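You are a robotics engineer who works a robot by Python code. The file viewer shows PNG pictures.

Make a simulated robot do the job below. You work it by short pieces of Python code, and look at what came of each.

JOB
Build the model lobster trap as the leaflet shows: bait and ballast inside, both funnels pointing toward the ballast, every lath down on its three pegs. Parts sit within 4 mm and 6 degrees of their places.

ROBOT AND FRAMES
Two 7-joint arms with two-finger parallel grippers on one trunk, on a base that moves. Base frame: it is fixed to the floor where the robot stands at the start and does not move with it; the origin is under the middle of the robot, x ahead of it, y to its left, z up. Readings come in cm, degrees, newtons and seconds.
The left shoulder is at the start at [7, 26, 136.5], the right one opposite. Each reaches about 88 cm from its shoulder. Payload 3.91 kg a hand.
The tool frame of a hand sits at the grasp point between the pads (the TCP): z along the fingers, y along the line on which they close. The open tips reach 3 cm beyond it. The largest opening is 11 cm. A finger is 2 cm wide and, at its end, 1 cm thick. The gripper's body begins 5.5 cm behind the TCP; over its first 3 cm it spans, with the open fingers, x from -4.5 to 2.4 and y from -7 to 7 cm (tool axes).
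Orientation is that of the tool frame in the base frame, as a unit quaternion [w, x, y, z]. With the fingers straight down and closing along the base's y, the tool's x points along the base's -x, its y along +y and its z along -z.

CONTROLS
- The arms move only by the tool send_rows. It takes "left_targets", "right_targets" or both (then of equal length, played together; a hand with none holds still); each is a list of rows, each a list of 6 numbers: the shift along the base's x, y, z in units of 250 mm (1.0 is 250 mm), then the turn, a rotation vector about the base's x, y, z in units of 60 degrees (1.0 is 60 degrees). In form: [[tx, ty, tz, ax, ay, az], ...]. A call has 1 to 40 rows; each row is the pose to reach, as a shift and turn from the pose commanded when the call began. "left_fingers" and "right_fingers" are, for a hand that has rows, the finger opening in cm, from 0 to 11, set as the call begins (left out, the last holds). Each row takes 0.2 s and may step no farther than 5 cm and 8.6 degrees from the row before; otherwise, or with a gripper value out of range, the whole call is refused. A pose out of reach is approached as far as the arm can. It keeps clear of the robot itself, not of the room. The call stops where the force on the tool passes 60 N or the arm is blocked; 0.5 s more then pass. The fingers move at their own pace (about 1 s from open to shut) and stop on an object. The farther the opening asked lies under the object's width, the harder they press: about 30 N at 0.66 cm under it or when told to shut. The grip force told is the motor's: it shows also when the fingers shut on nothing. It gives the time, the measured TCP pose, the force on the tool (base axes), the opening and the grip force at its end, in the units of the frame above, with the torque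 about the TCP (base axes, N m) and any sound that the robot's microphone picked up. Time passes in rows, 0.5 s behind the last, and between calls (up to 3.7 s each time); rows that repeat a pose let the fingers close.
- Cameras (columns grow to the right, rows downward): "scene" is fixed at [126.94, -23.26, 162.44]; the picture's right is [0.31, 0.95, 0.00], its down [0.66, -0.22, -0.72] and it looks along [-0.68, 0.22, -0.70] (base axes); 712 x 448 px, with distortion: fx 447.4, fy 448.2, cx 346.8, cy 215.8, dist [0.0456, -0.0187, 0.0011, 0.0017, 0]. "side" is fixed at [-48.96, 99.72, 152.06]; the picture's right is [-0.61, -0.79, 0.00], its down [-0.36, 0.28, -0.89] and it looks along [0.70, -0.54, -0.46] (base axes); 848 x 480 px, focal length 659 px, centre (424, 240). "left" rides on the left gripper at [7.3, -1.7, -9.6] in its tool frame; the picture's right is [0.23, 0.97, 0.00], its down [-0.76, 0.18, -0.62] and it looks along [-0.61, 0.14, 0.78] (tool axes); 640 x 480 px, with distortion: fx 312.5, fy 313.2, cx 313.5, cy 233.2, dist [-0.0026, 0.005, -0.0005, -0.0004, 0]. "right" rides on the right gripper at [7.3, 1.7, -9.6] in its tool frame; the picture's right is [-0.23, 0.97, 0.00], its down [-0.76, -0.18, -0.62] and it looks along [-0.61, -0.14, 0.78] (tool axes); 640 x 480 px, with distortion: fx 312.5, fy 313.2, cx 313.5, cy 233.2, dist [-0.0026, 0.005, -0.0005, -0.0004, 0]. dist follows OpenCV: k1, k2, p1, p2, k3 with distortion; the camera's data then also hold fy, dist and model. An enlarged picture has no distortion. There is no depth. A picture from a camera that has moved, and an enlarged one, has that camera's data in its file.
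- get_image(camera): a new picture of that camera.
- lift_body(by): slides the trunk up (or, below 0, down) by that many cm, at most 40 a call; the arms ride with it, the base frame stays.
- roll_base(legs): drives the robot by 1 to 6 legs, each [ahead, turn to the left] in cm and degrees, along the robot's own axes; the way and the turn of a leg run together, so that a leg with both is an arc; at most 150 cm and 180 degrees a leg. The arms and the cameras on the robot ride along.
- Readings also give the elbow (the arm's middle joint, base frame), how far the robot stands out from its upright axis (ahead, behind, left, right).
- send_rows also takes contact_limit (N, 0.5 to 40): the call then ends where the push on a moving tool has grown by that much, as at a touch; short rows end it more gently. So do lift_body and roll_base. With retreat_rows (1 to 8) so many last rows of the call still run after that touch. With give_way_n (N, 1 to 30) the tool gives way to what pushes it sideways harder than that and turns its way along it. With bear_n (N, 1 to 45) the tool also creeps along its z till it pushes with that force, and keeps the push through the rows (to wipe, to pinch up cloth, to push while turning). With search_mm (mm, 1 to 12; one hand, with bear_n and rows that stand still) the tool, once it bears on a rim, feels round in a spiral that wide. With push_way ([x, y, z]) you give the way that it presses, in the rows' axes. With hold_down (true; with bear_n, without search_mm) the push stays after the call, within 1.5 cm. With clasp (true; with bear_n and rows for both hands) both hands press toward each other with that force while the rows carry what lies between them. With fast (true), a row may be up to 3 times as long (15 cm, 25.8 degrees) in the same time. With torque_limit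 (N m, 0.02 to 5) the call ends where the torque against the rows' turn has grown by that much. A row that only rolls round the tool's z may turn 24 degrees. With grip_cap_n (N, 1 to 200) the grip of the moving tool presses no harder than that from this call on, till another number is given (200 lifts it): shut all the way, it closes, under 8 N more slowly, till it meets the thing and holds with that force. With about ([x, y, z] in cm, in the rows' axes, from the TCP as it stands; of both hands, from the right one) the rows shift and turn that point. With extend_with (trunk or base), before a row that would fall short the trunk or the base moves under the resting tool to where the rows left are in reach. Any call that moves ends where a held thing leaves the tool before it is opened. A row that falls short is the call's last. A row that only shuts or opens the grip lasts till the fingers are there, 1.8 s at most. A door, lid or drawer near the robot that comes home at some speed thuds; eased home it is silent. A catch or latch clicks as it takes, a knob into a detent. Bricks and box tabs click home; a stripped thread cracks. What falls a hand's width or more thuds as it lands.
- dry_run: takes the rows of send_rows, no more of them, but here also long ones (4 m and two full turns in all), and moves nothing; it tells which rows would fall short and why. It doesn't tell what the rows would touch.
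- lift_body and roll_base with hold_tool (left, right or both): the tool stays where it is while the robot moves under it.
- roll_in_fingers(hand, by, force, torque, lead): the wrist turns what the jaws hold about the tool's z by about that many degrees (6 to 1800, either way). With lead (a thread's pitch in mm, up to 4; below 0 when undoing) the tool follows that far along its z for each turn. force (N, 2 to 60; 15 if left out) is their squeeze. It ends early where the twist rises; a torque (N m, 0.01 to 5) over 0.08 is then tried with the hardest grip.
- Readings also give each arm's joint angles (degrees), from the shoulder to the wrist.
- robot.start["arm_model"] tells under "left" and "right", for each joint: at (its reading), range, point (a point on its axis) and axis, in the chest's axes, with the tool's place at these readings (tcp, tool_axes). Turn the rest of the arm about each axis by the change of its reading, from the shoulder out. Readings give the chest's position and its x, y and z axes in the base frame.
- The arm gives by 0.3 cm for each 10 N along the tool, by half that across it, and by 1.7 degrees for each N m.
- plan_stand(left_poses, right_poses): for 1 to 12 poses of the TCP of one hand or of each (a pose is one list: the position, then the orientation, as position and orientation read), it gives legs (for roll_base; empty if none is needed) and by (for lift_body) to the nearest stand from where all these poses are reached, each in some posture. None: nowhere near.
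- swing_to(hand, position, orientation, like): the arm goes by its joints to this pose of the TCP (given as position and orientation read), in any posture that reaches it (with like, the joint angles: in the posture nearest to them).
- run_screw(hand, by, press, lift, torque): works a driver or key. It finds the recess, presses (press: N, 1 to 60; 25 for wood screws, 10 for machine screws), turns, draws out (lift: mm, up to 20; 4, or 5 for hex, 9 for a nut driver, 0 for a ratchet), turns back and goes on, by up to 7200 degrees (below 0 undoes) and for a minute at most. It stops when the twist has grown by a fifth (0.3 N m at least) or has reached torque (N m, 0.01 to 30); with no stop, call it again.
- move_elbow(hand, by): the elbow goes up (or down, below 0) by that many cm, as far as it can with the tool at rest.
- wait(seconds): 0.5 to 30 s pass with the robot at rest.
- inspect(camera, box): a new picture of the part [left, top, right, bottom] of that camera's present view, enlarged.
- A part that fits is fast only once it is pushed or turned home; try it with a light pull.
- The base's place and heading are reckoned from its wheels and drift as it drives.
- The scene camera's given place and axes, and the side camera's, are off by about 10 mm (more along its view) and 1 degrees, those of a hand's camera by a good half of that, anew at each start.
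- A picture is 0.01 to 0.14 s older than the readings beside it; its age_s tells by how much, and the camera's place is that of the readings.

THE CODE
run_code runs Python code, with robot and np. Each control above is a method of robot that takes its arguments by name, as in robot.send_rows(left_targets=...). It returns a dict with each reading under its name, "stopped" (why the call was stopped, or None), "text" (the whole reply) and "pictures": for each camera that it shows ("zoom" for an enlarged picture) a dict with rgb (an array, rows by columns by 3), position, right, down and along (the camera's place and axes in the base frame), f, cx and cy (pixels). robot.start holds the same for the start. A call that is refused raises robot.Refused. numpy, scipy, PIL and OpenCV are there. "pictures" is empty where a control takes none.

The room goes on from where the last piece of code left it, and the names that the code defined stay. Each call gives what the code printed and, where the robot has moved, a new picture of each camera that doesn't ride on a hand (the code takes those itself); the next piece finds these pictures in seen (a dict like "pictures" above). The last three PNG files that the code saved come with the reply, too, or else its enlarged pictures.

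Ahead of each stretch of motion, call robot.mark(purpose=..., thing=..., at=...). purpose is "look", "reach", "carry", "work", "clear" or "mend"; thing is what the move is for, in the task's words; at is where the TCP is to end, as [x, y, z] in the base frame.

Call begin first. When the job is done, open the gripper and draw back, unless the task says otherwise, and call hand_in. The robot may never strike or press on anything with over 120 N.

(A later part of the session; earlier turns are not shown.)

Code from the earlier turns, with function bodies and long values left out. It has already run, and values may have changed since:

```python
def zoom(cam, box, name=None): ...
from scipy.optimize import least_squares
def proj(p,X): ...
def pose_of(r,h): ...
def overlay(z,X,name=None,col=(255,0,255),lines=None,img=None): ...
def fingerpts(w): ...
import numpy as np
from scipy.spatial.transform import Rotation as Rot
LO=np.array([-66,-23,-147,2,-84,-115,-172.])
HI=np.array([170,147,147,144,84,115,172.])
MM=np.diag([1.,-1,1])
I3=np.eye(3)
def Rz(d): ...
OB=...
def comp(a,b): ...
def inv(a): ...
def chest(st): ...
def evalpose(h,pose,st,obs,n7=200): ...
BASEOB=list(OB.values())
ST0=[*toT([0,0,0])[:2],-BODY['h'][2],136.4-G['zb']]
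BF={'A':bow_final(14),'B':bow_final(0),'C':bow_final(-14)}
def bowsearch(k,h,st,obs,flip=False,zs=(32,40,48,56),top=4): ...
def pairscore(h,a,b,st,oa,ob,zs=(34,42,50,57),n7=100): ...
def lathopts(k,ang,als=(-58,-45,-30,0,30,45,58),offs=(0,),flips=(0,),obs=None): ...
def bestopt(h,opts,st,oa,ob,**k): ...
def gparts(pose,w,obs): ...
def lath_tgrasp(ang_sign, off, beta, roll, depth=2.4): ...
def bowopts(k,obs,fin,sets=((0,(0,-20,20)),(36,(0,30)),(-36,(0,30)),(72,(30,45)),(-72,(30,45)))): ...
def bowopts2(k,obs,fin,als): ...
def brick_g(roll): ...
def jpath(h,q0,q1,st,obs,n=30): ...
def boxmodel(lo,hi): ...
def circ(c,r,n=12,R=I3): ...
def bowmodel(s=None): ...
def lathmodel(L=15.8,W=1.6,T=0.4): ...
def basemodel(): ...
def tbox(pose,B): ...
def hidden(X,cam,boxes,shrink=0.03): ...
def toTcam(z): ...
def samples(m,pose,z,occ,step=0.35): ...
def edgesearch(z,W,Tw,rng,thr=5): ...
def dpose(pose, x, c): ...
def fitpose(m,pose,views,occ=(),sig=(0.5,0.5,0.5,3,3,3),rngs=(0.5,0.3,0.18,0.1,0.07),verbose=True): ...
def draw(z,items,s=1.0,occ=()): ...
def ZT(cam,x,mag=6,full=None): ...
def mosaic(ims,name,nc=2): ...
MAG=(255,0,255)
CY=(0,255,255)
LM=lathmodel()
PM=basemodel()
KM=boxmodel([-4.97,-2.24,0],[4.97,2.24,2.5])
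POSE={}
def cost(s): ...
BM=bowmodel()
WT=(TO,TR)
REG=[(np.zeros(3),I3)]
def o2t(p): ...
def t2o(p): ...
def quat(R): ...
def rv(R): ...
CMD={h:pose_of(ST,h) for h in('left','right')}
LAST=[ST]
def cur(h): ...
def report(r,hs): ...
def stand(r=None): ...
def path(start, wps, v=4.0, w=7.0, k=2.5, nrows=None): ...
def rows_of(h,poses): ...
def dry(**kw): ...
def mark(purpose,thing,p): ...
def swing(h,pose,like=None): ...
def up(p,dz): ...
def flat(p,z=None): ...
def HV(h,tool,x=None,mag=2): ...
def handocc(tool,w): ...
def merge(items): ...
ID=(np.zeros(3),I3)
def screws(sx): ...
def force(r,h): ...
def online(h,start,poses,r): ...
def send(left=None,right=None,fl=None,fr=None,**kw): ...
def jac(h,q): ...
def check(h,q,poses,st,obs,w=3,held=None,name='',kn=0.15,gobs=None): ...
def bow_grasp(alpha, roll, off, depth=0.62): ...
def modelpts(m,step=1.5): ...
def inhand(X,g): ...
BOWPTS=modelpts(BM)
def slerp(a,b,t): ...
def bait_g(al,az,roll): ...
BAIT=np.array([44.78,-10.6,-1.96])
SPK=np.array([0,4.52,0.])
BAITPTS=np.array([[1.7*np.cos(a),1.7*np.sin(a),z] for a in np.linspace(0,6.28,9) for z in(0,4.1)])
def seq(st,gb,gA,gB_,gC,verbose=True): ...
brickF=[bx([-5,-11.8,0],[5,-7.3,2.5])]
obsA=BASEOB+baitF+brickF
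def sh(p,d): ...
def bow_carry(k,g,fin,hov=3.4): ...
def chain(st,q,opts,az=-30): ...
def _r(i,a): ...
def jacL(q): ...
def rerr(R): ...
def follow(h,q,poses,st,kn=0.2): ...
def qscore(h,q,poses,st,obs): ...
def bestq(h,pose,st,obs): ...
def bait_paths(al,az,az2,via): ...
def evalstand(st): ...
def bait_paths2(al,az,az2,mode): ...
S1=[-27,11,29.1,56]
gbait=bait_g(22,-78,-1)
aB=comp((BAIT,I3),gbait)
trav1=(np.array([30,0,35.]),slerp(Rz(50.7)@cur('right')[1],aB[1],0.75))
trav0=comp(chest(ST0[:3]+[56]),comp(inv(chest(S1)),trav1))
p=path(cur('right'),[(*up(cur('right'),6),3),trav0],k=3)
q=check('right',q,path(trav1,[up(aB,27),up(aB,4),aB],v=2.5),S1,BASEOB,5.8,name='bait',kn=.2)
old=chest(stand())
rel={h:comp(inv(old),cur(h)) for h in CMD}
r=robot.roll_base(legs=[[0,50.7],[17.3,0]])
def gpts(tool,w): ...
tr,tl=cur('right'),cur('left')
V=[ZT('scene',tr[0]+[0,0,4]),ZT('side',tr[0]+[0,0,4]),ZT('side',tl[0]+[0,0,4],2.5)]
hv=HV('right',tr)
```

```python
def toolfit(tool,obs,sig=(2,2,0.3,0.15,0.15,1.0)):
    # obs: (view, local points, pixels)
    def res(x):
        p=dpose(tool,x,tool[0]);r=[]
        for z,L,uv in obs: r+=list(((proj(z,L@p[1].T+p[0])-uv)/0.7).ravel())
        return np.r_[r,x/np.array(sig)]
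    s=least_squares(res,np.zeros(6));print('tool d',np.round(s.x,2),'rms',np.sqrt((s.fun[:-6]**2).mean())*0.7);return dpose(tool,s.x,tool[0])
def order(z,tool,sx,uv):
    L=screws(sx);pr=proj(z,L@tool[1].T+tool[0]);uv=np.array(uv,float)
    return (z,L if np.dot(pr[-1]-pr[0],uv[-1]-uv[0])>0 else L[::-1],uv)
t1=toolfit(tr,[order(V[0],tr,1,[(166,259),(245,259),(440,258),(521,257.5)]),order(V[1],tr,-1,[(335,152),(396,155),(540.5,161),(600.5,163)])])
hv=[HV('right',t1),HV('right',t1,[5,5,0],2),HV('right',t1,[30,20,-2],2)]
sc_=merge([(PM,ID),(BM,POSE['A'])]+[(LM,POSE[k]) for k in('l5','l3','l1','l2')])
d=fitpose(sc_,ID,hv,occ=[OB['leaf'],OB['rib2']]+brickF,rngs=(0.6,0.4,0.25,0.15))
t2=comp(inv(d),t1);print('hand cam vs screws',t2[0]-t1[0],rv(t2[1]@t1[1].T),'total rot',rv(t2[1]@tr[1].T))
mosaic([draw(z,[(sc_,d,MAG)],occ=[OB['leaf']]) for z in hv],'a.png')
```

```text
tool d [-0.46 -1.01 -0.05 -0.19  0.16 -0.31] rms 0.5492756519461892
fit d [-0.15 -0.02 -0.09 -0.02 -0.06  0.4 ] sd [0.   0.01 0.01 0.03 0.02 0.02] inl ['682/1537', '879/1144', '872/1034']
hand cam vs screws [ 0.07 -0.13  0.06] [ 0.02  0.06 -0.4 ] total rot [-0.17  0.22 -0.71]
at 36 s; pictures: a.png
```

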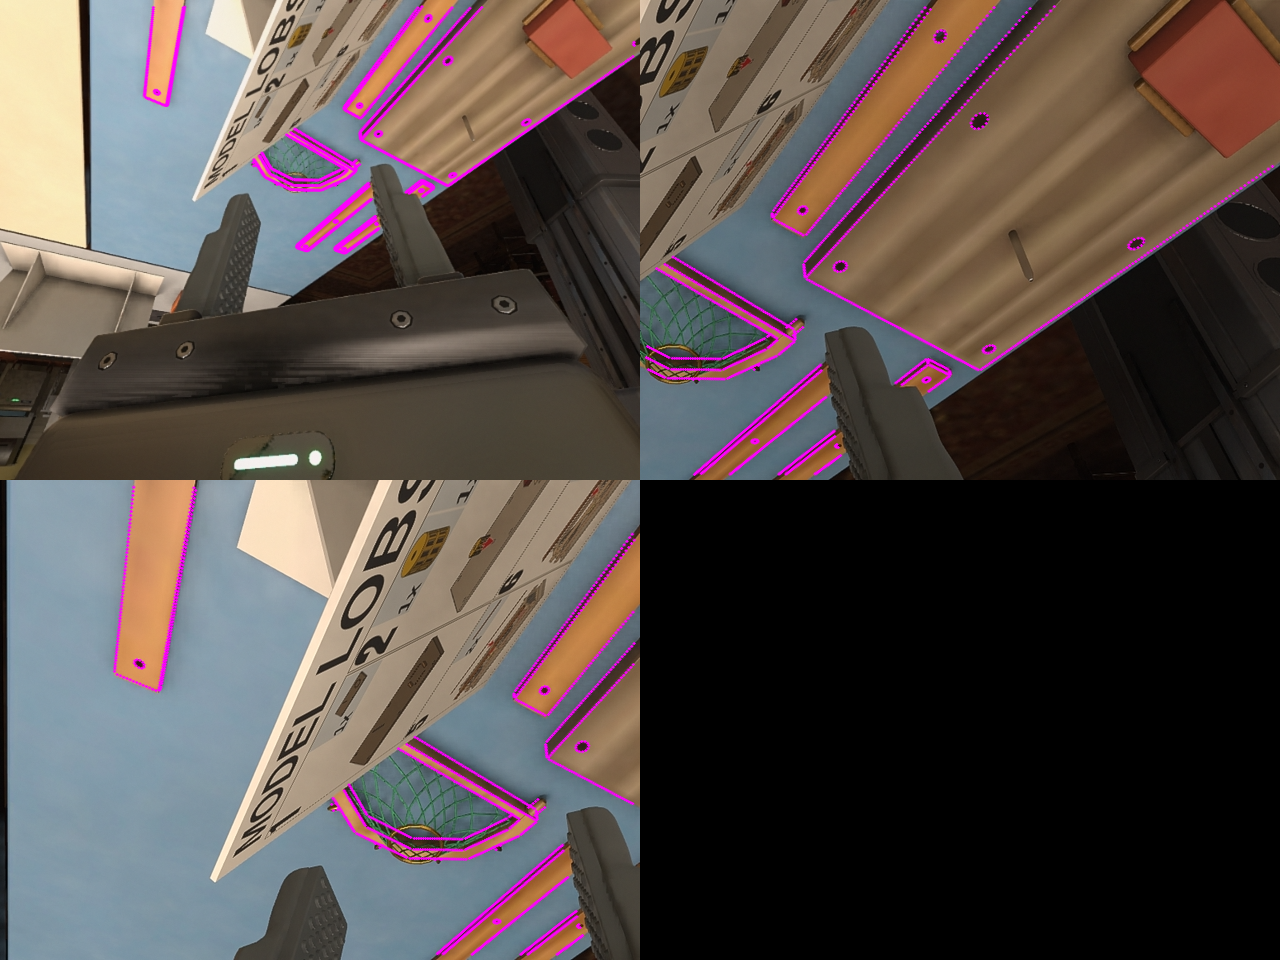

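```python
def rereg(h,dp,dyaw):
    c=cur(h)[0];R=Rz(dyaw);D=(c+np.array(dp,float)-R@c,R)     # correction in trap axes
    REG[0]=comp(WT,comp(D,comp(inv(WT),REG[0])))
rereg('right',[-0.43,-1.05,0],-0.55);print(stand())
for kn in(0,0.05,0.1,0.2): print(kn,follow('right',[79.9,-11.5,-120.9,79,-59.8,-4.7,-19.7],[comp(chest(ST0[:3]+[56]),comp(inv(chest(ST0[:3]+[56])),x)) for x in p],ST0[:3]+[56],kn)[0][-1])
print('seen',LAST[0]['right_joint angles'])
st=stand();q=LAST[0]['right_joint angles']
for al,az in((22,-78),(18,-70),(12,-60)):
    gbait=bait_g(al,az,-1);aB=comp((BAIT,I3),gbait)
    Q,m,cl=evalpose('right',aB,st,BASEOB,400);k=(Q[:,1]<90)&(Q[:,2]<0);o=np.argsort(Q[k][:,2])
    print(al,az,[(int(a[2]),int(a[4]),round(float(b),1)) for a,b in zip(Q[k][o][::2],cl[k][o][::2])])
    for kn in(0,0.2): check('right',q,path(cur('right'),[sh(up(aB,27),[-1,-1,0]),up(aB,4),aB],v=2.5),st,BASEOB,5.8,name='bait',kn=kn)
```

```text
[np.float64(-27.053355297344083), np.float64(10.796705122535512), np.float64(29.124730909437915), np.float64(56.24000466052635)]
0 [ 106.73   65.9  -103.35  114.84  -74.56   18.59   35.82]
0.05 [ 111.67   65.33 -110.43  115.11  -71.18   19.32   36.3 ]
0.1 [ 114.86   64.8  -115.08  115.28  -68.86   19.79   36.64]
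0.2 [ 118.39   64.05 -120.34  115.48  -66.12   20.33   37.05]
seen [107.3, 65.7, -104.1, 115.0, -74.4, 18.5, 35.9]
22 -78 [(-146, 1, 2.0), (-145, 0, 2.0), (-143, -2, 2.1), (-141, -4, 2.1), (-140, -6, 2.2), (-138, -8, 2.2), (-136, -10, 2.2), (-135, -12, 2.3), (-133, -14, 2.3), (-131, -16, 2.4), (-130, -18, 2.4), (-128, -20, 2.4), (-126, -22, 2.5), (-124, -24, 2.5), (-123, -26, 2.6), (-121, -28, 2.6), (-119, -29, 2.6), (-117, -31, 2.7), (-116, -33, 2.7), (-114, -35, 2.8), (-112, -36, 2.8), (-111, -38, 2.8), (-109, -40, 2.9), (-108, -41, 2.9), (-106, -43, 3.0), (-105, -45, 3.0), (-104, -46, 3.0), (-103, -48, 3.1), (-102, -48, 3.1), (-102, -50, 3.1), (-101, -50, 3.1), (-101, -51, 3.1)]
bait rows 22 err 0.00 margin 10@0 j5 arm 2.8@21 self 17.0 grip 2.9@15 dq 6 end [  62   45 -114   35  -36   41   25]
bait rows 22 err 0.00 margin 11@0 j5 arm 2.6@21 self 17.2 grip 2.9@15 dq 5 end [  64   46 -121   38  -29   42   32]
18 -70 [(-146, -7, 2.9), (-144, -9, 2.9), (-143, -11, 3.0), (-141, -13, 3.0), (-139, -15, 3.0), (-138, -17, 3.1), (-136, -19, 3.1), (-134, -21, 3.1), (-133, -22, 3.2), (-131, -24, 3.2), (-129, -26, 3.2), (-127, -28, 3.3), (-126, -30, 3.3), (-124, -32, 3.3), (-122, -33, 3.4), (-121, -35, 3.4), (-119, -37, 3.4), (-118, -39, 3.5), (-116, -40, 3.5), (-115, -42, 3.5), (-113, -43, 3.5), (-112, -45, 3.6), (-111, -46, 3.6), (-110, -48, 3.6), (-109, -52, 3.2), (-108, -50, 3.6), (-108, -51, 3.5)]
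bait rows 22 err 0.00 margin 9@5 j5 arm 3.5@21 self 16.5 grip 3.5@15 dq 6 end [  63   42 -117   32  -40   41   16]
bait rows 22 err 0.00 margin 11@0 j5 arm 3.4@21 self 16.7 grip 3.5@15 dq 6 end [  65   43 -123   36  -34   41   22]
12 -60 [(-146, -16, 3.8), (-145, -18, 3.8), (-143, -20, 3.9), (-141, -22, 3.9), (-139, -24, 3.9), (-137, -26, 3.9), (-135, -28, 3.9), (-134, -30, 4.0), (-132, -31, 4.0), (-130, -33, 4.0), (-128, -35, 4.0), (-126, -37, 4.1), (-124, -38, 4.1), (-122, -40, 4.1), (-121, -42, 4.1), (-119, -43, 4.2), (-117, -45, 4.2), (-115, -46, 4.2), (-114, -48, 4.2), (-112, -49, 4.3), (-111, -51, 4.3), (-109, -52, 4.3), (-108, -53, 4.3), (-107, -55, 4.3), (-106, -58, 3.9), (-105, -56, 4.3), (-105, -57, 4.2)]
bait rows 21 err 0.00 margin 7@6 j5 arm 4.2@20 self 16.3 grip 4.4@15 dq 6 end [  65   41 -119   34  -44   34    8]
bait rows 21 err 0.00 margin 11@0 j5 arm 4.1@20 self 16.5 grip 4.4@15 dq 6 end [  67   41 -123   37  -40   35   12]
at 36 s; pictures: none, as the robot has not moved
```

```python
THR=[12.]
def follow(h,q,poses,st,kn=0.3):
    c=inv(chest(st));out=[];q=np.array(q,float);err=[]
    for x in poses:
        p,R=comp(c,x[:2])
        if h=='right': p=MM@p;R=MM@R@MM
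        for it in range(9):
            J,p0,R0_=jacL(q);e=np.r_[p-p0,rerr(R@R0_.T)*30];n=np.linalg.norm(e)
            if (it>=3 and n<0.02) or it==8: break
            Jp=J.T@np.linalg.inv(J@J.T+1e-5*np.eye(6));dq=Jp@e
            if it<3:
                g=kn*(np.maximum(0,THR[0]-(q-LO))-np.maximum(0,THR[0]-(HI-q)));dq+=g-Jp@(J@g)
            q=np.clip(q+np.clip(dq,-10,10),LO,HI)
        err.append(n);out.append(q.copy())
    return np.array(out),np.array(err)
check.__defaults__=(3,None,'',0.3,None)
gbait=bait_g(18,-70,-1);aB=comp((BAIT,I3),gbait)
p=path(cur('right'),[(*sh(up(aB,27),[0,-1,0]),3),(*up(aB,5),2.2)],k=3)
q1=check('right',q,p+path(up(aB,5),[aB]),st,BASEOB,5.8,name='bait')
for az2 in(-10,-30,-50):
    gb,pre,a,b,w=bait_paths2(18,-70,az2,0)
    check('right',q1,path(a,w+[b],k=3),st,BASEOB,3.4,held=inhand(BAITPTS,gb),name='carry',gobs=BASEOB)
dry(right=p)
mark('reach','bait',aB[0])
r=send(right=p)
tool=cur('right')
def baitmodel(H=4.1,R=1.7):
    return dict(E=circ([0,0,H],R,28)+circ([0,0,H],0.36,12)+circ([0,0,0],R,28),B=[(np.array([0,0,H/2]),Rz(a),np.array([R*0.92,R*0.38,H/2])) for a in(0,45,90,135)],C=[(np.array([0,0,0.2]),np.array([0,0,H-0.2]),R)])
TM=baitmodel()
V=[ZT('scene',BAIT+[0,0,8]),ZT('scene',tool[0]+[0,0,6])];hv=[HV('right',tool),HV('right',tool,BAIT+[0,0,3],3)]
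mosaic([draw(V[0],[(TM,(BAIT,I3),MAG)]),overlay(V[1],gpts(tool,5.94))]+[draw(z,[(TM,(BAIT,I3),MAG),(LM,POSE['l5'],CY)]) for z in hv],'a.png')
```

```text
bait rows 24 err 0.00 margin 10@3 j5 arm 3.4@23 self 16.6 grip 3.8@15 dq 8 end [  64   43 -119   33  -39   41   18]
carry rows 32 err 0.00 margin 6@12 j5 arm 4.0@0 self 12.9 grip 3.9@0 dq 10 held 2.7@29 end [  63   34 -125  123  -45  -29   24]
carry rows 32 err 0.00 margin 6@12 j5 arm 4.0@0 self 12.2 grip 3.9@0 dq 10 held 2.7@29 end [  60   39 -125  125  -38  -35   35]
carry rows 32 err 0.00 margin 4@26 j4 arm 4.0@0 self 11.1 grip 3.9@0 dq 10 held 2.7@29 end [  56   43 -124  127  -30  -42   46]
dry: every row is in reach
t=40.3 stopped=None
 right at [ 44.77 -11.52   7.85] off [-0.33 -0.05  0.15] [-0.18 -0.01  0.29] F [ 0.06 -0.13  0.6 ] M [0.02 0.01 0.01] w 5.94 g 0.0
   q [71.3, 50.2, -114.7, 47.9, -46.5, 32.4, 16.8] elbow [ 26.07 -20.76  46.15] 
 chest [10.99, 13.47, 142.07] {"right joints allow a turn about the tool's z of": [200.0, -210.0]}
at 40 s; pictures: scene, side, a.png
```

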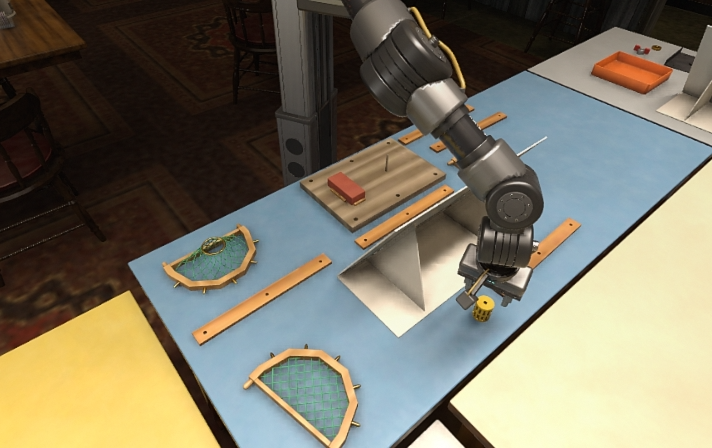

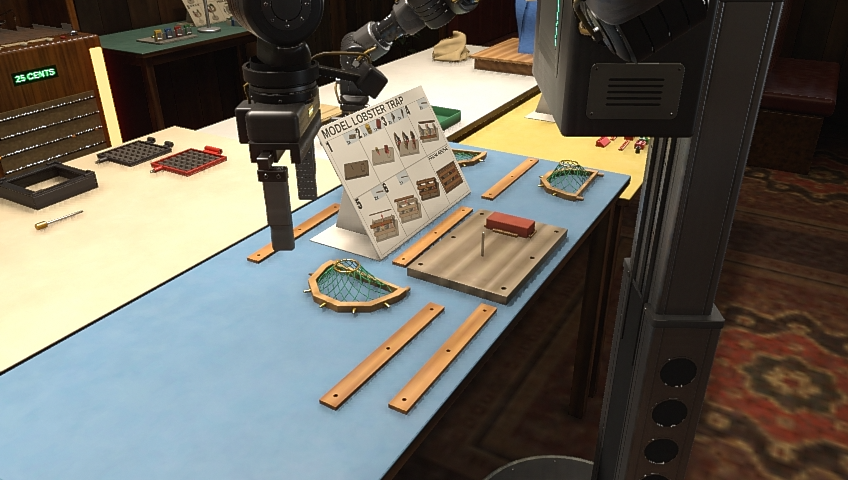

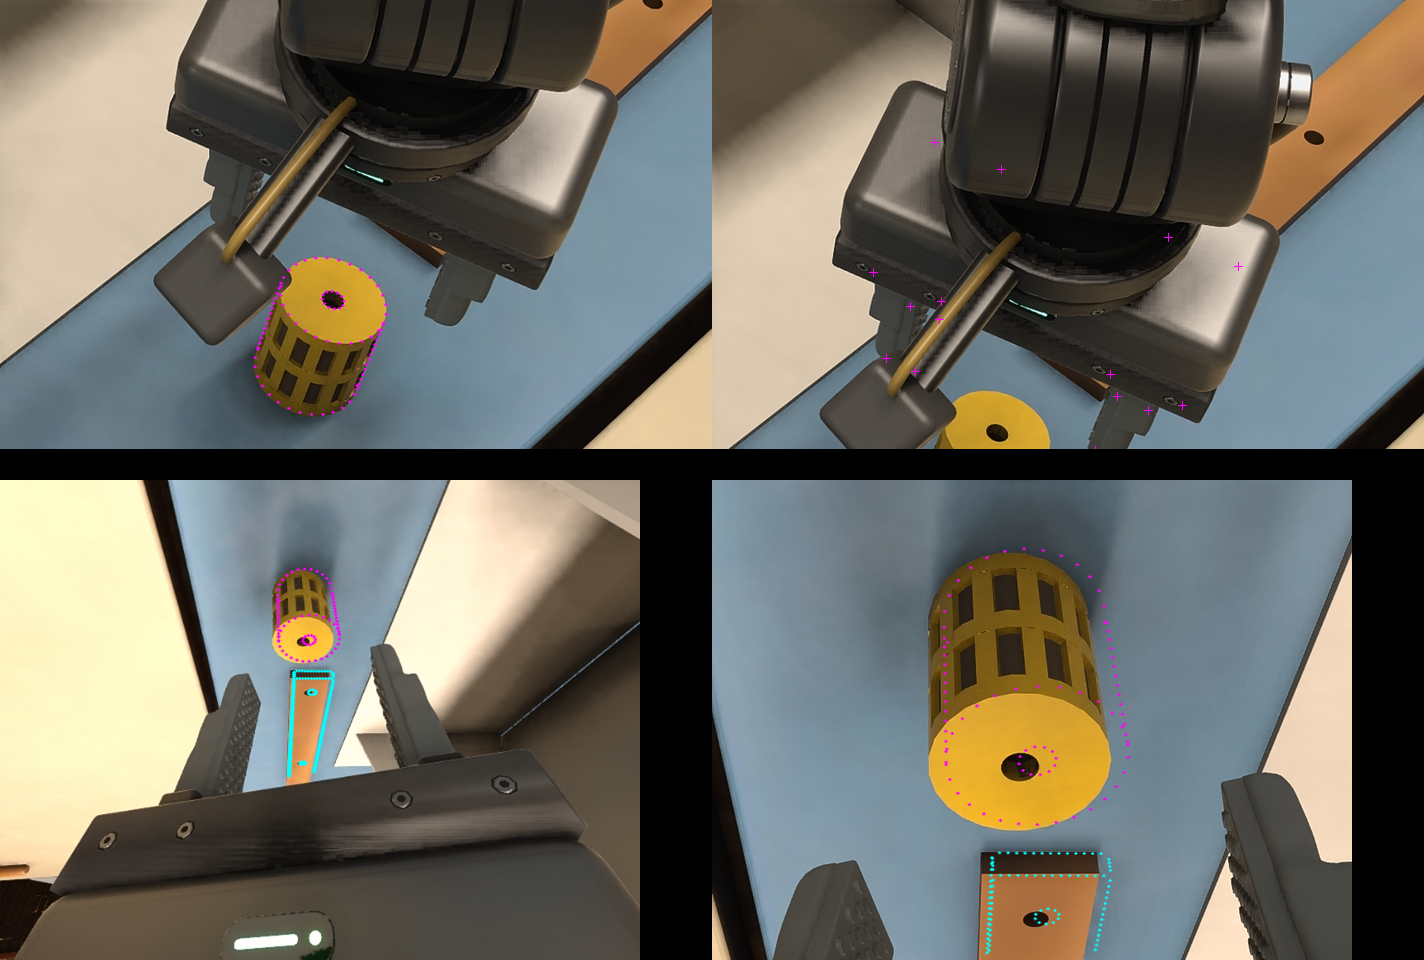

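```python
def sync(h,true): CMD[h]=t2o(true)
def handfix(h,items,views,occ=(),rngs=(0.5,0.3,0.15,0.08),sig=(0.5,0.5,0.2,0.03,0.03,0.1),name=None):
    tool=cur(h);m=merge(items);d=fitpose(m,ID,views,occ=occ,rngs=rngs,sig=sig);t=comp(inv(d),tool)
    print(h,'true-cmd',t[0]-tool[0],rv(t[1]@tool[1].T))
    if name: mosaic([draw(z,[(m,d,MAG)],occ=occ) for z in views],name)
    return t
t=handfix('right',[(TM,(BAIT,I3)),(LM,POSE['l5'])],hv,name='a.png')
sync('right',(t[0],cur('right')[1]))
r=send(right=path(cur('right'),[(*up(aB,3.5),0.7),(*aB,0.6)],k=1.5),contact_limit=5)
assert not r['stopped']
hv=[HV('right',cur('right')),HV('right',cur('right'),BAIT+[0,0,3],2.5)]
t=handfix('right',[(TM,(BAIT,I3)),(LM,POSE['l5'])],hv,name='b.png')
```

```text
fit d [ 0.31  0.11 -0.17 -0.87 -0.02  0.06] sd [0.01 0.03 0.04 0.15 0.1  0.05] inl ['218/310', '126/156']
right true-cmd [-0.32 -0.24 -0.02] [ 0.87  0.02 -0.06]
t=43.0 stopped=None
 right at [ 44.98 -11.34   2.9 ] off [-0.12  0.13  0.2 ] [-0.1  -0.09  0.28] F [0.54 0.54 0.2 ] M [-0.02  0.01 -0.03] w 5.94 g 0.1
   q [63.6, 41.7, -117.5, 31.6, -40.5, 40.9, 16.5] elbow [ 25.59 -16.15  41.52] 
 chest [10.99, 13.47, 142.07] {"right joints allow a turn about the tool's z of": [170.0, -220.0]}
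fit d [-0.04 -0.06 -0.01 -0.14 -0.02  0.04] sd [0.01 0.04 0.03 0.12 0.14 0.06] inl ['115/172', '149/172']
right true-cmd [ 0.03  0.05 -0.02] [ 0.14  0.02 -0.04]
at 43 s; pictures: scene, side, a.png, b.png
```

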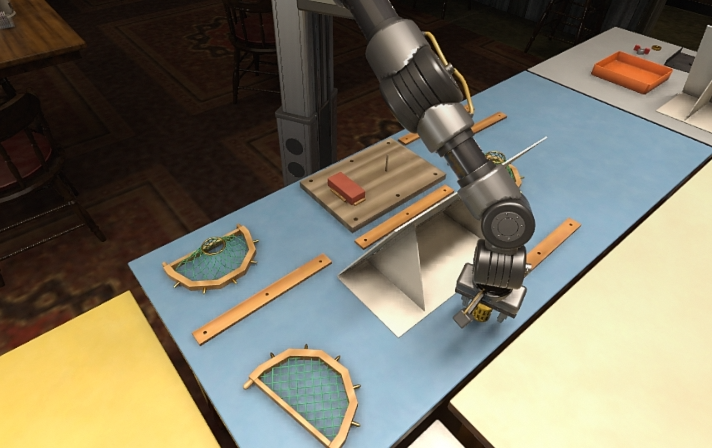

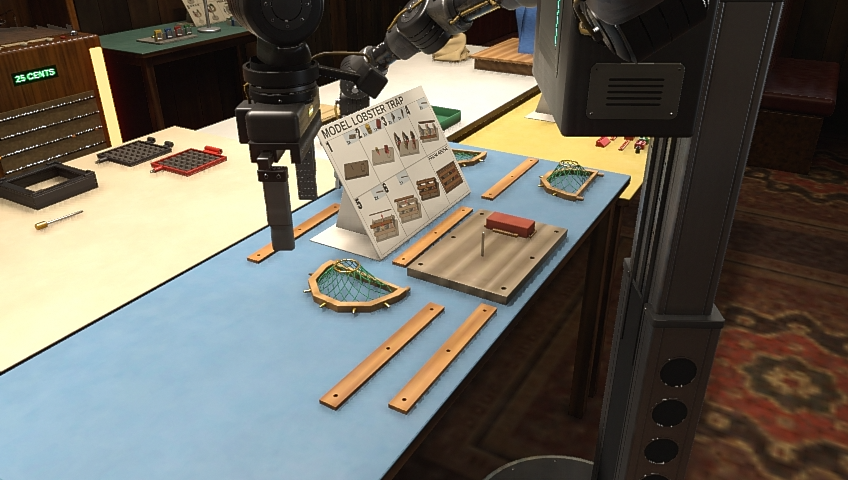

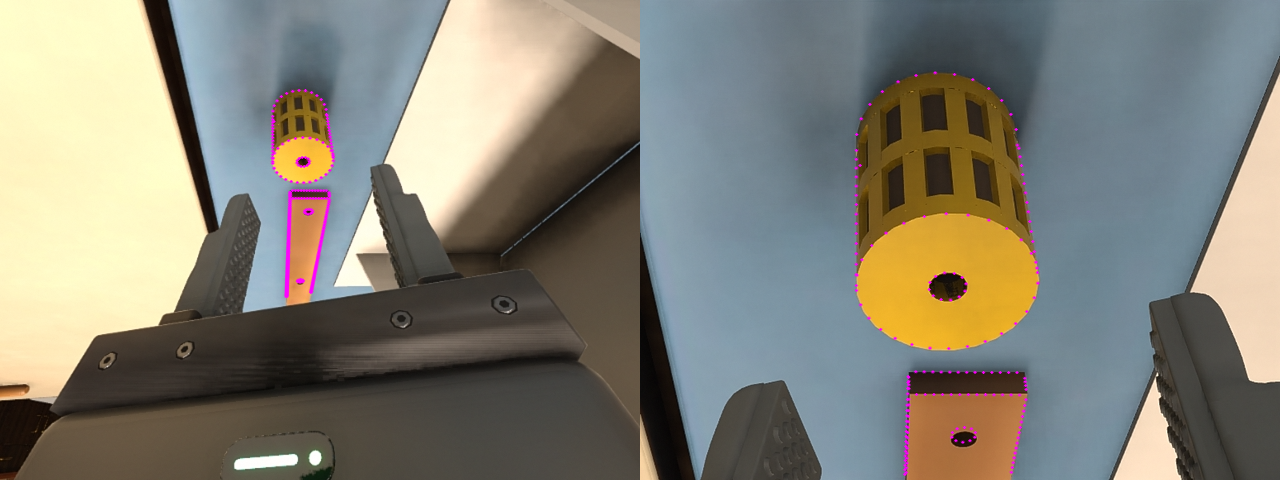

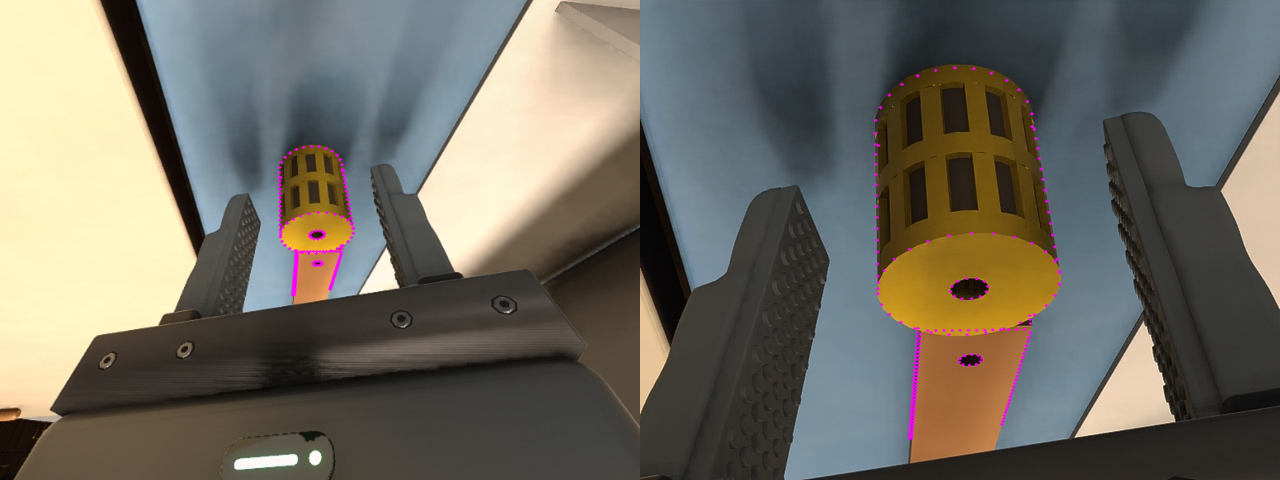

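```python
r=send(right=[aB]*2,fr=0)
assert 3<r['right_gripper_width']<3.6
bB=comp((SPK,Rz(50)),gbait);S_=lambda t:slerp(aB[1],bB[1],t)
w=[(*up(aB,3),1.5),(*up(aB,26),3),(np.array([41,-10.6,34.]),S_(.1),3),(np.array([28,-10,33.5]),S_(.3),3),(np.array([14,-3,19.]),S_(.8),3.5),(*up(bB,9),2.5),(*up(bB,6.6),1)]
p=path(aB,w,k=3)
check('right',r['right_joint angles'],p,stand(),BASEOB,3.4,held=inhand(BAITPTS,gbait),name='carry',gobs=[OB['leaf']]);print(dry(right=p)['stopped'])
```

```text
t=44.0 stopped=None
 right at [ 45.02 -11.36   2.95] off [-0.08  0.11  0.25] [-0.1  -0.09  0.28] F [ 0.93 -0.37  0.1 ] M [-0.02 -0.01 -0.01] w 3.24 g 29.8
   q [63.7, 41.7, -117.6, 31.6, -40.6, 40.9, 16.5] elbow [ 25.59 -16.15  41.52] 
 chest [11.0, 13.47, 142.07] {'left_mean force': [0.14, 0.42, -0.07], 'right_mean force': [0.2, 0.02, -0.05], "right joints allow a turn about the tool's z of": [170.0, -220.0]}
carry rows 35 err 0.00 margin 5@29 j4 arm 3.6@0 self 11.2 grip 5.0@7 dq 8 held 4.3@16 end [  71   36 -126  135  -48  -31   43]
dry: every row is in reach
None
at 44 s; pictures: scene, side
```

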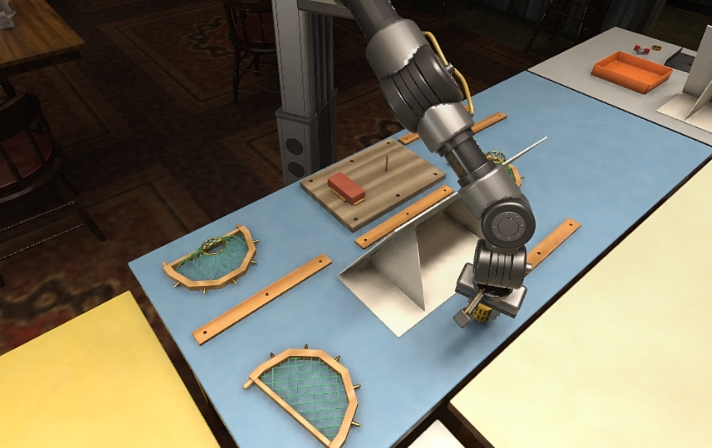

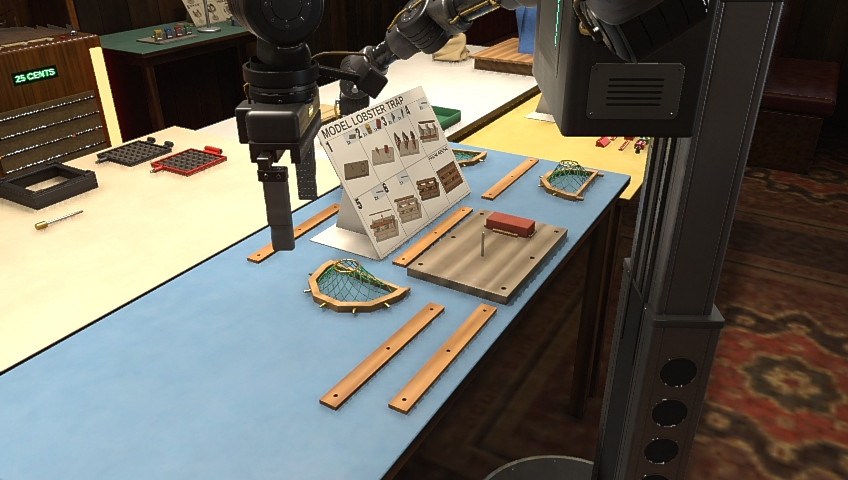

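```python
w[-2]=(*up(bB,10),2.5);w[-1]=(*up(bB,6.6),1);p=path(aB,w,k=3)
mark('carry','bait',bB[0])
r=send(right=p)
tool=cur('right');bp=comp(tool,inv(gbait));occ=handocc(tool,3.3)
V=[ZT('scene',bp[0]),ZT('side',bp[0])];hv=[HV('right',tool),HV('right',tool,bp[0]+[0,0,0.5],2.5)]
b=fitpose(TM,bp,V,occ,sig=(0.5,0.5,0.5,1,1,0.01),rngs=(0.4,0.25,0.12,0.08));print(b[0],rv(b[1]))
SM=dict(E=[],B=[],C=[(np.array([0,4.52,0.3]),np.array([0,4.52,4.8]),0.29)])
mosaic([draw(z,[(TM,b,MAG),(SM,ID,CY),(PM,ID,CY)],occ=occ) for z in V+hv],'a.png')
```

```text
t=51.3 stopped=None
 right at [ 0.8   4.28 11.48] off [-0.07  0.08  0.22] [-0.29 -0.19  0.16] F [ 0.15 -0.17 -0.2 ] M [-0.02  0.01 -0.01] w 3.24 g 30.5
   q [69.0, 36.5, -121.9, 135.7, -52.0, -31.4, 44.6] elbow [ 26.63 -12.12  43.12] 
 chest [10.83, 13.52, 142.08] {"right joints allow a turn about the tool's z of": [130.0, -210.0]}
fit d [ 0.09  0.23  0.16 -0.47  0.21  0.  ] sd [0.02 0.03 0.01 0.56 0.44 0.02] inl ['33/43', '51/64']
[0.08 4.73 6.76] [-0.35  0.41 50.  ]
at 51 s; pictures: scene, side, a.png
```

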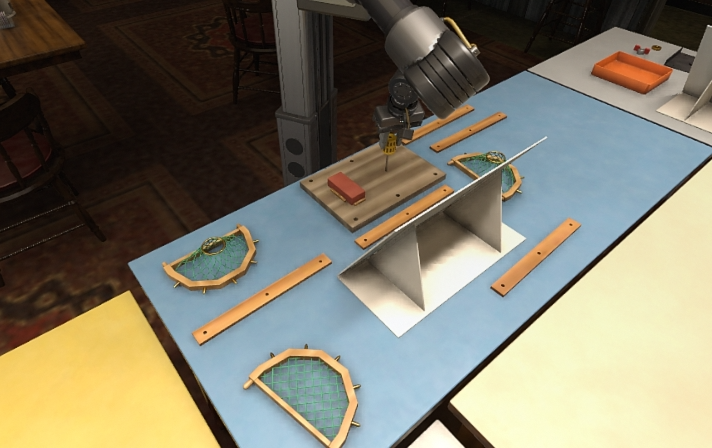

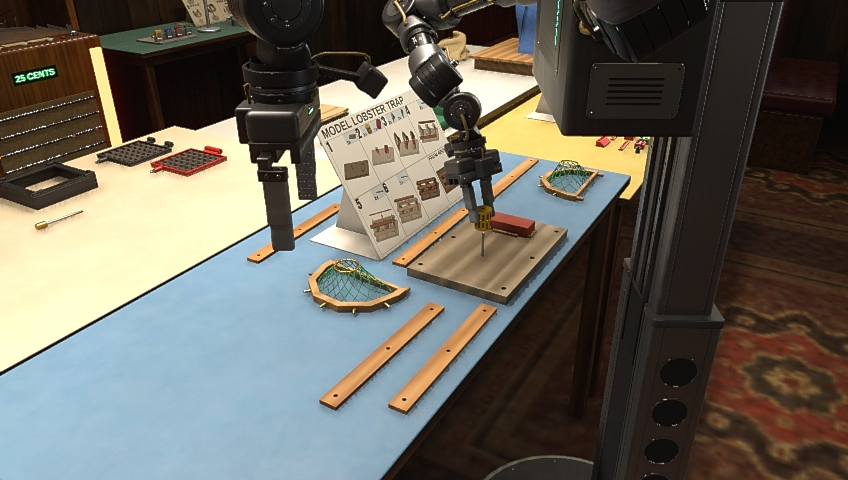

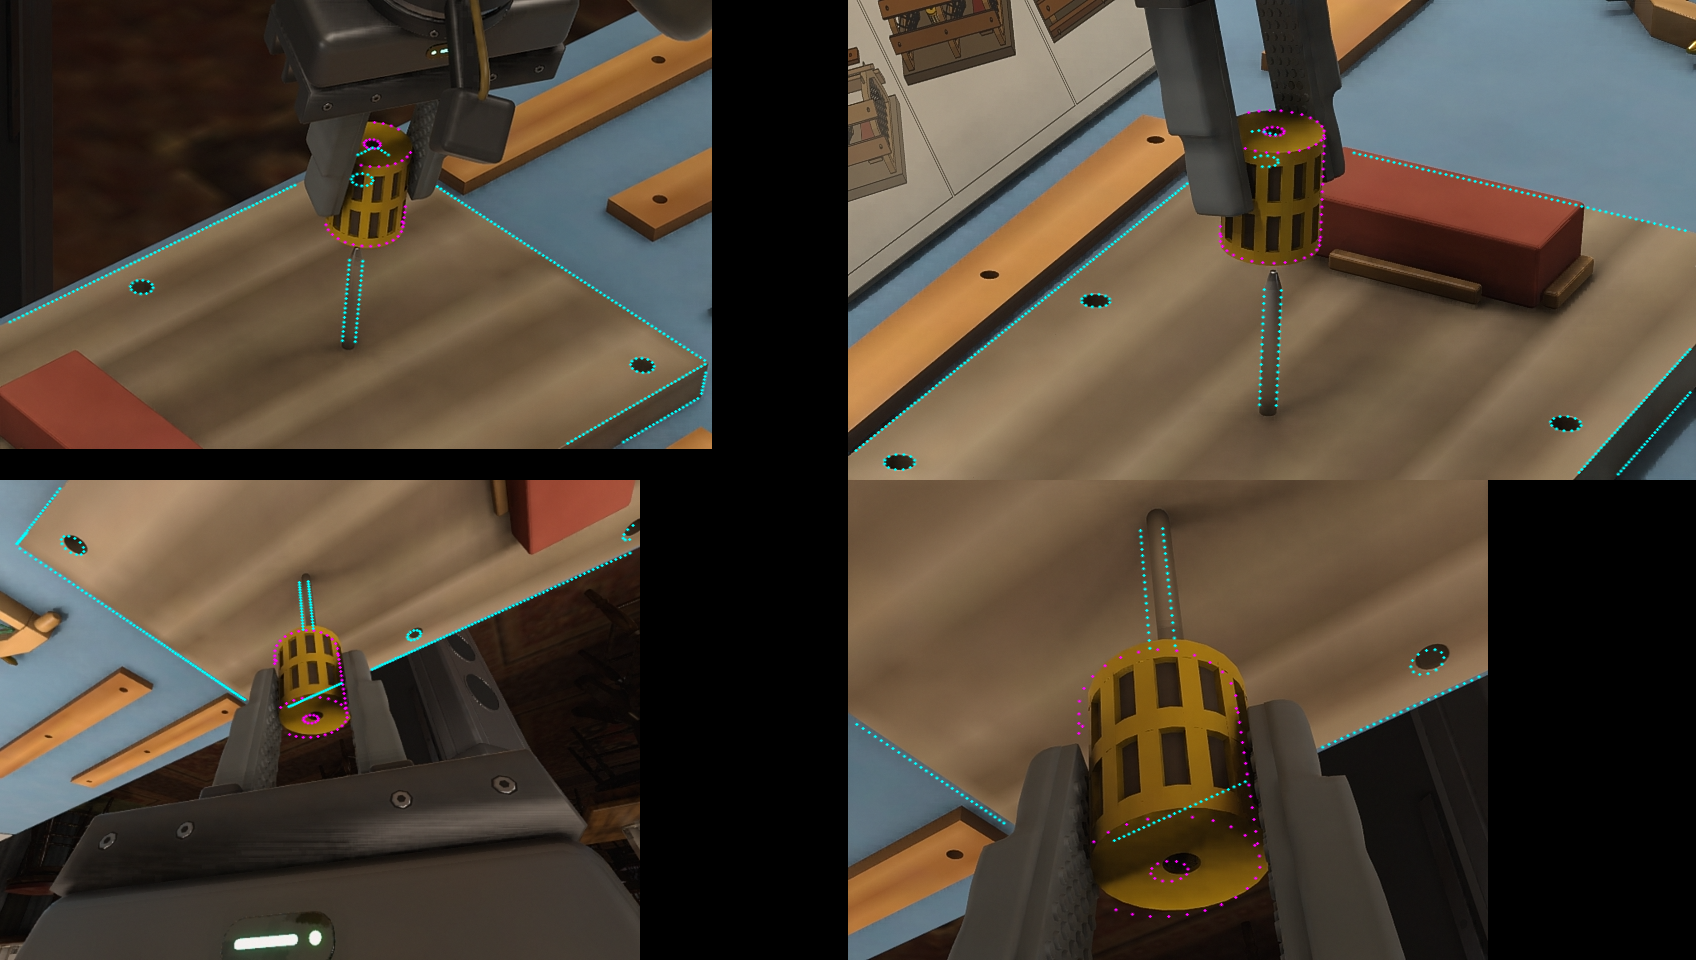

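```python
def reposed(views,d):
    out=[]
    for z in views:
        z=dict(z);i=inv(d);z['position']=i[0]+i[1]@z['position']
        for k in('right','down','along'): z[k]=i[1]@z[k]
        z['occ']=tbox(i,z['occ']);out.append(z)
    return out
hv=[HV('right',tool),HV('right',tool,bp[0]+[0,0,0.5],2.5),HV('right',tool,[7,12,0],2.5)]
m=merge([(PM,ID),(SM,ID),(LM,POSE['l1']),(LM,POSE['l2']),(KM,POSE['brick'])])
d=fitpose(m,ID,hv,occ=tbox(b,TM['B']),rngs=(0.4,0.25,0.12,0.08));t=comp(inv(d),tool);print('tool',t[0]-tool[0],rv(t[1]@tool[1].T))
hv2=reposed(hv,d)
b2=fitpose(TM,b,hv2[:2],sig=(0.5,0.5,0.5,1,1,0.01),rngs=(0.2,0.12,0.06));print(b2[0],rv(b2[1]))
b3=fitpose(TM,b,hv2[:2]+V,handocc(t,3.3),sig=(0.5,0.5,0.5,1,1,0.01),rngs=(0.2,0.12,0.06));print(b3[0],rv(b3[1]))
s_=fitpose(SM,ID,V,sig=(0.3,0.3,0.001,0.001,0.001,0.001),rngs=(0.15,0.08));print(s_[0])
mosaic([draw(z,[(TM,b3,MAG),(m,ID,CY)]) for z in hv2],'a.png')
```

```text
fit d [-0.08 -0.19 -0.01  0.25 -0.1   0.16] sd [0.01 0.01 0.01 0.04 0.04 0.02] inl ['619/821', '147/173', '60/75']
tool [0.05 0.23 0.08] [-0.25  0.1  -0.16]
fit d [ 0.11 -0.08  0.06 -0.1  -0.25  0.  ] sd [0.04 0.03 0.04 0.41 0.37 0.02] inl ['43/51', '45/51']
[0.19 4.65 6.81] [-0.55  0.21 50.  ]
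fit d [ 0.02 -0.03 -0.01 -0.26 -0.16  0.  ] sd [0.02 0.02 0.01 0.42 0.33 0.02] inl ['44/52', '46/52', '40/54', '47/60']
[0.11 4.69 6.75] [-0.66  0.37 50.  ]
numpy/_core/fromnumeric.py:3860: RuntimeWarning: Mean of empty slice.
  return _methods._mean(a, axis=axis, dtype=dtype,
numpy/_core/_methods.py:144: RuntimeWarning: invalid value encountered in scalar divide
  ret = ret.dtype.type(ret / rcount)
Traceback (most recent call last):
  File "code55", line 15, in <module>
    s_=fitpose(SM,ID,V,sig=(0.3,0.3,0.001,0.001,0.001,0.001),rngs=(0.15,0.08));print(s_[0])
  File "code27", line 86, in fitpose
    c=pose[0]+pose[1]@np.mean([a for a,b in m['E']],0);x=np.zeros(6);sig=np.array(sig,float)
              ~~~~~~~^~~~~~~~~~~~~~~~~~~~~~~~~~~~~~~~~
ValueError: matmul: Input operand 1 does not have enough dimensions (has 0, gufunc core with signature (n?,k),(k,m?)->(n?,m?) requires 1)
at 51 s; pictures: 213_zoom.png, 214_zoom.png
```

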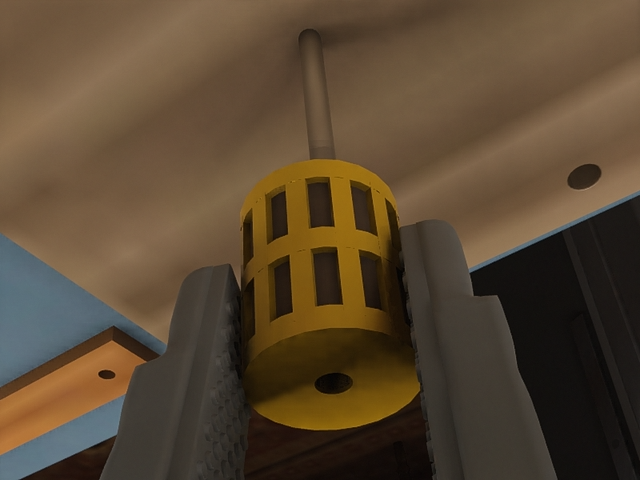

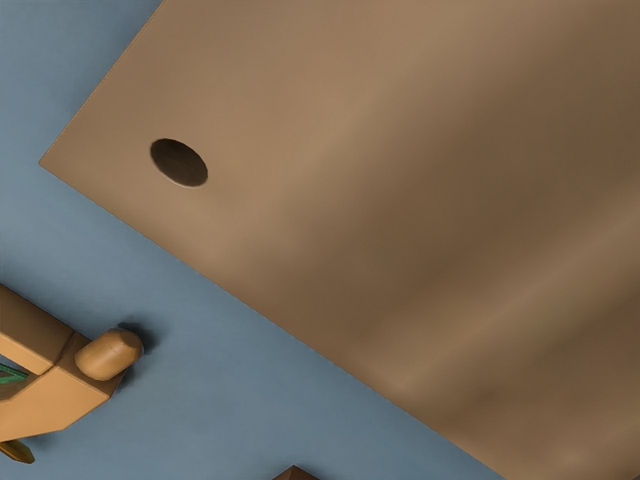

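```python
def moveheld(h,now,goal):
    # tool command that takes the held part from pose now to pose goal
    return comp(comp(goal,inv(now)),cur(h))
now=(b3[0],Rot.from_rotvec(np.radians([-0.35,0.25,0])).as_matrix())
g=lambda z:moveheld('right',now,(np.array([-0.01,4.52,z]),I3))
p=path(cur('right'),[(*g(6.1),0.3),(*g(4.6),0.14),(*g(-0.1),0.3)],k=1.5)+[g(-0.1)];print(len(p))
r=send(right=p,contact_limit=7)
tool=o2t(pose_of(r,'right'));bp=comp(tool,inv(gbait));occ=handocc(tool,3.3)
V=[ZT('scene',bp[0]),ZT('side',bp[0])]
b=fitpose(TM,bp,V,occ+brickF,sig=(0.5,0.5,0.5,1,1,0.01),rngs=(0.3,0.2,0.12,0.08));print(b[0],rv(b[1]))
mosaic([draw(z,[(TM,b,MAG)],occ=occ) for z in V],'a.png')
```

```text
32
t=58.2 stopped=stopped in row 32 (right hand): the force on the tool changed by as much as was asked; the commanded pose now lies on the row's line, as far along as the tool got
 right at [0.61 4.04 4.82] off [-0.12  0.03  0.  ] [-0.37 -0.17  0.11] F [ 0.26 -0.43  1.2 ] M [-0.01  0.04  0.02] w 3.24 g 30.3
   q [59.3, 37.7, -120.9, 124.1, -45.0, -32.5, 29.9] elbow [ 24.73 -13.98  38.7 ] 
 chest [10.85, 13.5, 142.07] {"right joints allow a turn about the tool's z of": [140.0, -200.0], 'stopped in row 32 (right hand)': "the force on the tool changed by as much as was asked; the commanded pose now lies on the row's line, as far along as the tool got"}
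fit d [ 0.06  0.1  -0.01 -2.24  3.77 -0.  ] sd [0.03 0.04 0.02 0.84 0.62 0.02] inl ['21/43', '21/64']
[-0.32  4.36  0.14] [-0.65  4.13 50.09]
at 58 s; pictures: scene, side, a.png
```

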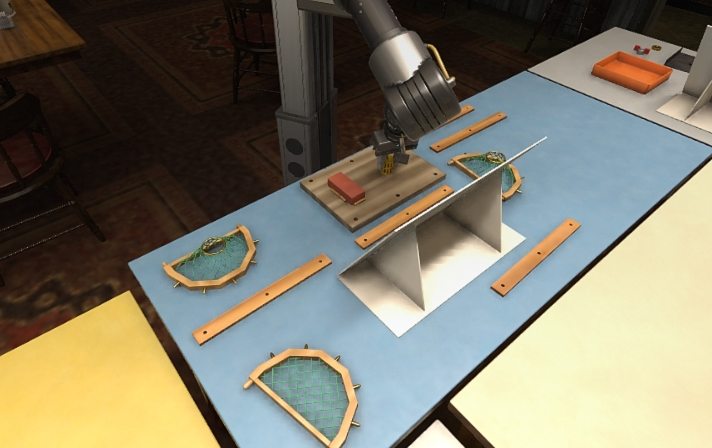

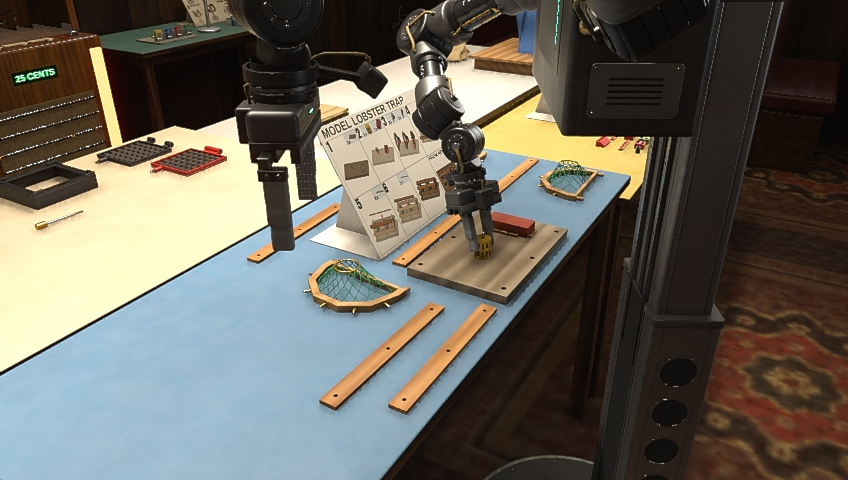

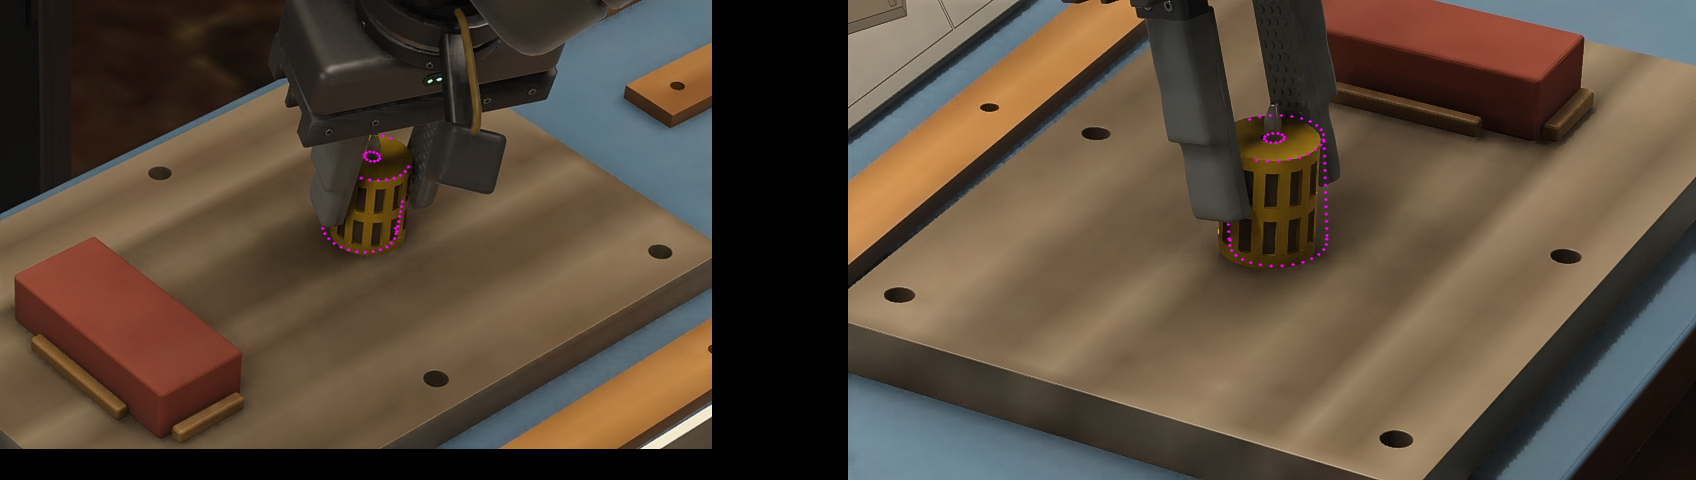

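```python
st=stand();q=LAST[0]['right_joint angles'];c=cur('right')
for al in(10,14,18):
    g=bow_grasp(al,-1,1.42);a,b,w=bow_carry('A',g,BF['A'])
    p=path(c,[(*up(c,8),2),(*sh(up(a,11),[-3,-5,0]),3.5),(*up(a,6.5),2)],k=3)
    q1=check('right',q,p+path(up(a,6.5),[a],v=1),st,obsA,4.2,name=f'{al} pick')
    check('right',q1,path(a,w+[b],k=3),st,obsA,1.4,held=inhand(BOWPTS,g),name='   carry',gobs=obsA)
```

```text
10 pick rows 29 err 0.00 margin 9@5 j4 arm 10.5@0 self 7.5 grip 5.4@0 dq 7 end [  69   -8 -125   44  -52   16    5]
   carry rows 23 err 0.00 margin 15@12 j4 arm 3.8@22 self 7.6 grip 0.4@22 dq 12 held 0.1@20 end [  24   50 -110  104   37   29  -60]
14 pick rows 29 err 0.00 margin 9@5 j4 arm 10.5@0 self 7.2 grip 5.4@0 dq 8 end [  69   -9 -127   39  -51   24    3]
   carry rows 23 err 0.00 margin 15@0 j2 arm 4.0@22 self 7.4 grip 1.1@22 dq 13 held 0.1@20 end [  26   51 -109  103   32   32  -60]
18 pick rows 29 err 0.00 margin 9@5 j4 arm 10.5@0 self 6.8 grip 5.4@0 dq 8 end [  68  -10 -130   33  -50   33    1]
   carry rows 23 err 0.00 margin 13@0 j2 arm 4.4@22 self 7.0 grip 1.1@22 dq 13 held 0.1@20 end [  27   51 -106  102   26   35  -60]
at 58 s; pictures: none, as the robot has not moved
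```

```python
gA=bow_grasp(14,-1,1.42);aA,bA,wA=bow_carry('A',gA,BF['A'])
mark('clear','bait',up(c,8)[0])
r=send(right=[c,c],fr=4.2);assert r['right_gripper_width']>3.9
mark('reach','funnel bow',aA[0])
p=path(c,[(*up(c,2.5),1),(*up(c,8.5),2),(*sh(up(aA,11.5),[-3,-5,0]),3.5),(*up(aA,6.5),1.6)],k=3)
r=send(right=p)
tool=cur('right')
hv=[HV('right',tool),HV('right',tool,aA[0]+[0,-3,-3],2)]
t=handfix('right',[(BM,POSE['A']),(LM,POSE['l1']),(LM,POSE['l2']),(PM,ID)],hv,sig=(0.5,0.5,0.3,0.3,0.3,0.3),name='a.png')
V=[ZT('scene',tool[0]),ZT('side',tool[0])]
mosaic([overlay(z,gpts(t,4.2)) for z in V],'b.png')
```

```text
t=59.2 stopped=None
 right at [0.62 4.05 4.82] off [-0.12  0.05  0.  ] [-0.39 -0.28  0.22] F [ 0.26  0.11 -0.6 ] M [-0.01 -0.02 -0.01] w 4.24 g 0.2
   q [59.3, 37.7, -120.9, 124.1, -45.0, -32.6, 29.9] elbow [ 24.73 -13.98  38.7 ] 
 chest [10.84, 13.51, 142.08] {'left_mean force': [0.16, -0.08, -0.2], 'right_mean force': [0.29, -0.01, 0.15], "right joints allow a turn about the tool's z of": [140.0, -200.0]}
t=63.9 stopped=None
 right at [19.94 33.37  7.85] off [-0.1   0.11  0.02] [-0.35 -0.33  0.03] F [ 0.22  1.1  -0.5 ] M [-0.02 -0.03  0.  ] w 4.24 g 0.1
   q [76.3, -2.7, -119.2, 55.7, -57.3, 17.4, 7.8] elbow [20.83 12.64 45.77] 
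 chest [10.83, 13.53, 142.08] {"right joints allow a turn about the tool's z of": [190.0, -200.0]}
fit d [-0.34 -0.2  -0.03  0.32 -0.18  0.34] sd [0.01 0.01 0.01 0.04 0.05 0.04] inl ['448/624', '244/317']
right true-cmd [ 0.42  0.13 -0.09] [-0.32  0.18 -0.34]
at 64 s; pictures: scene, side, a.png, b.png
```

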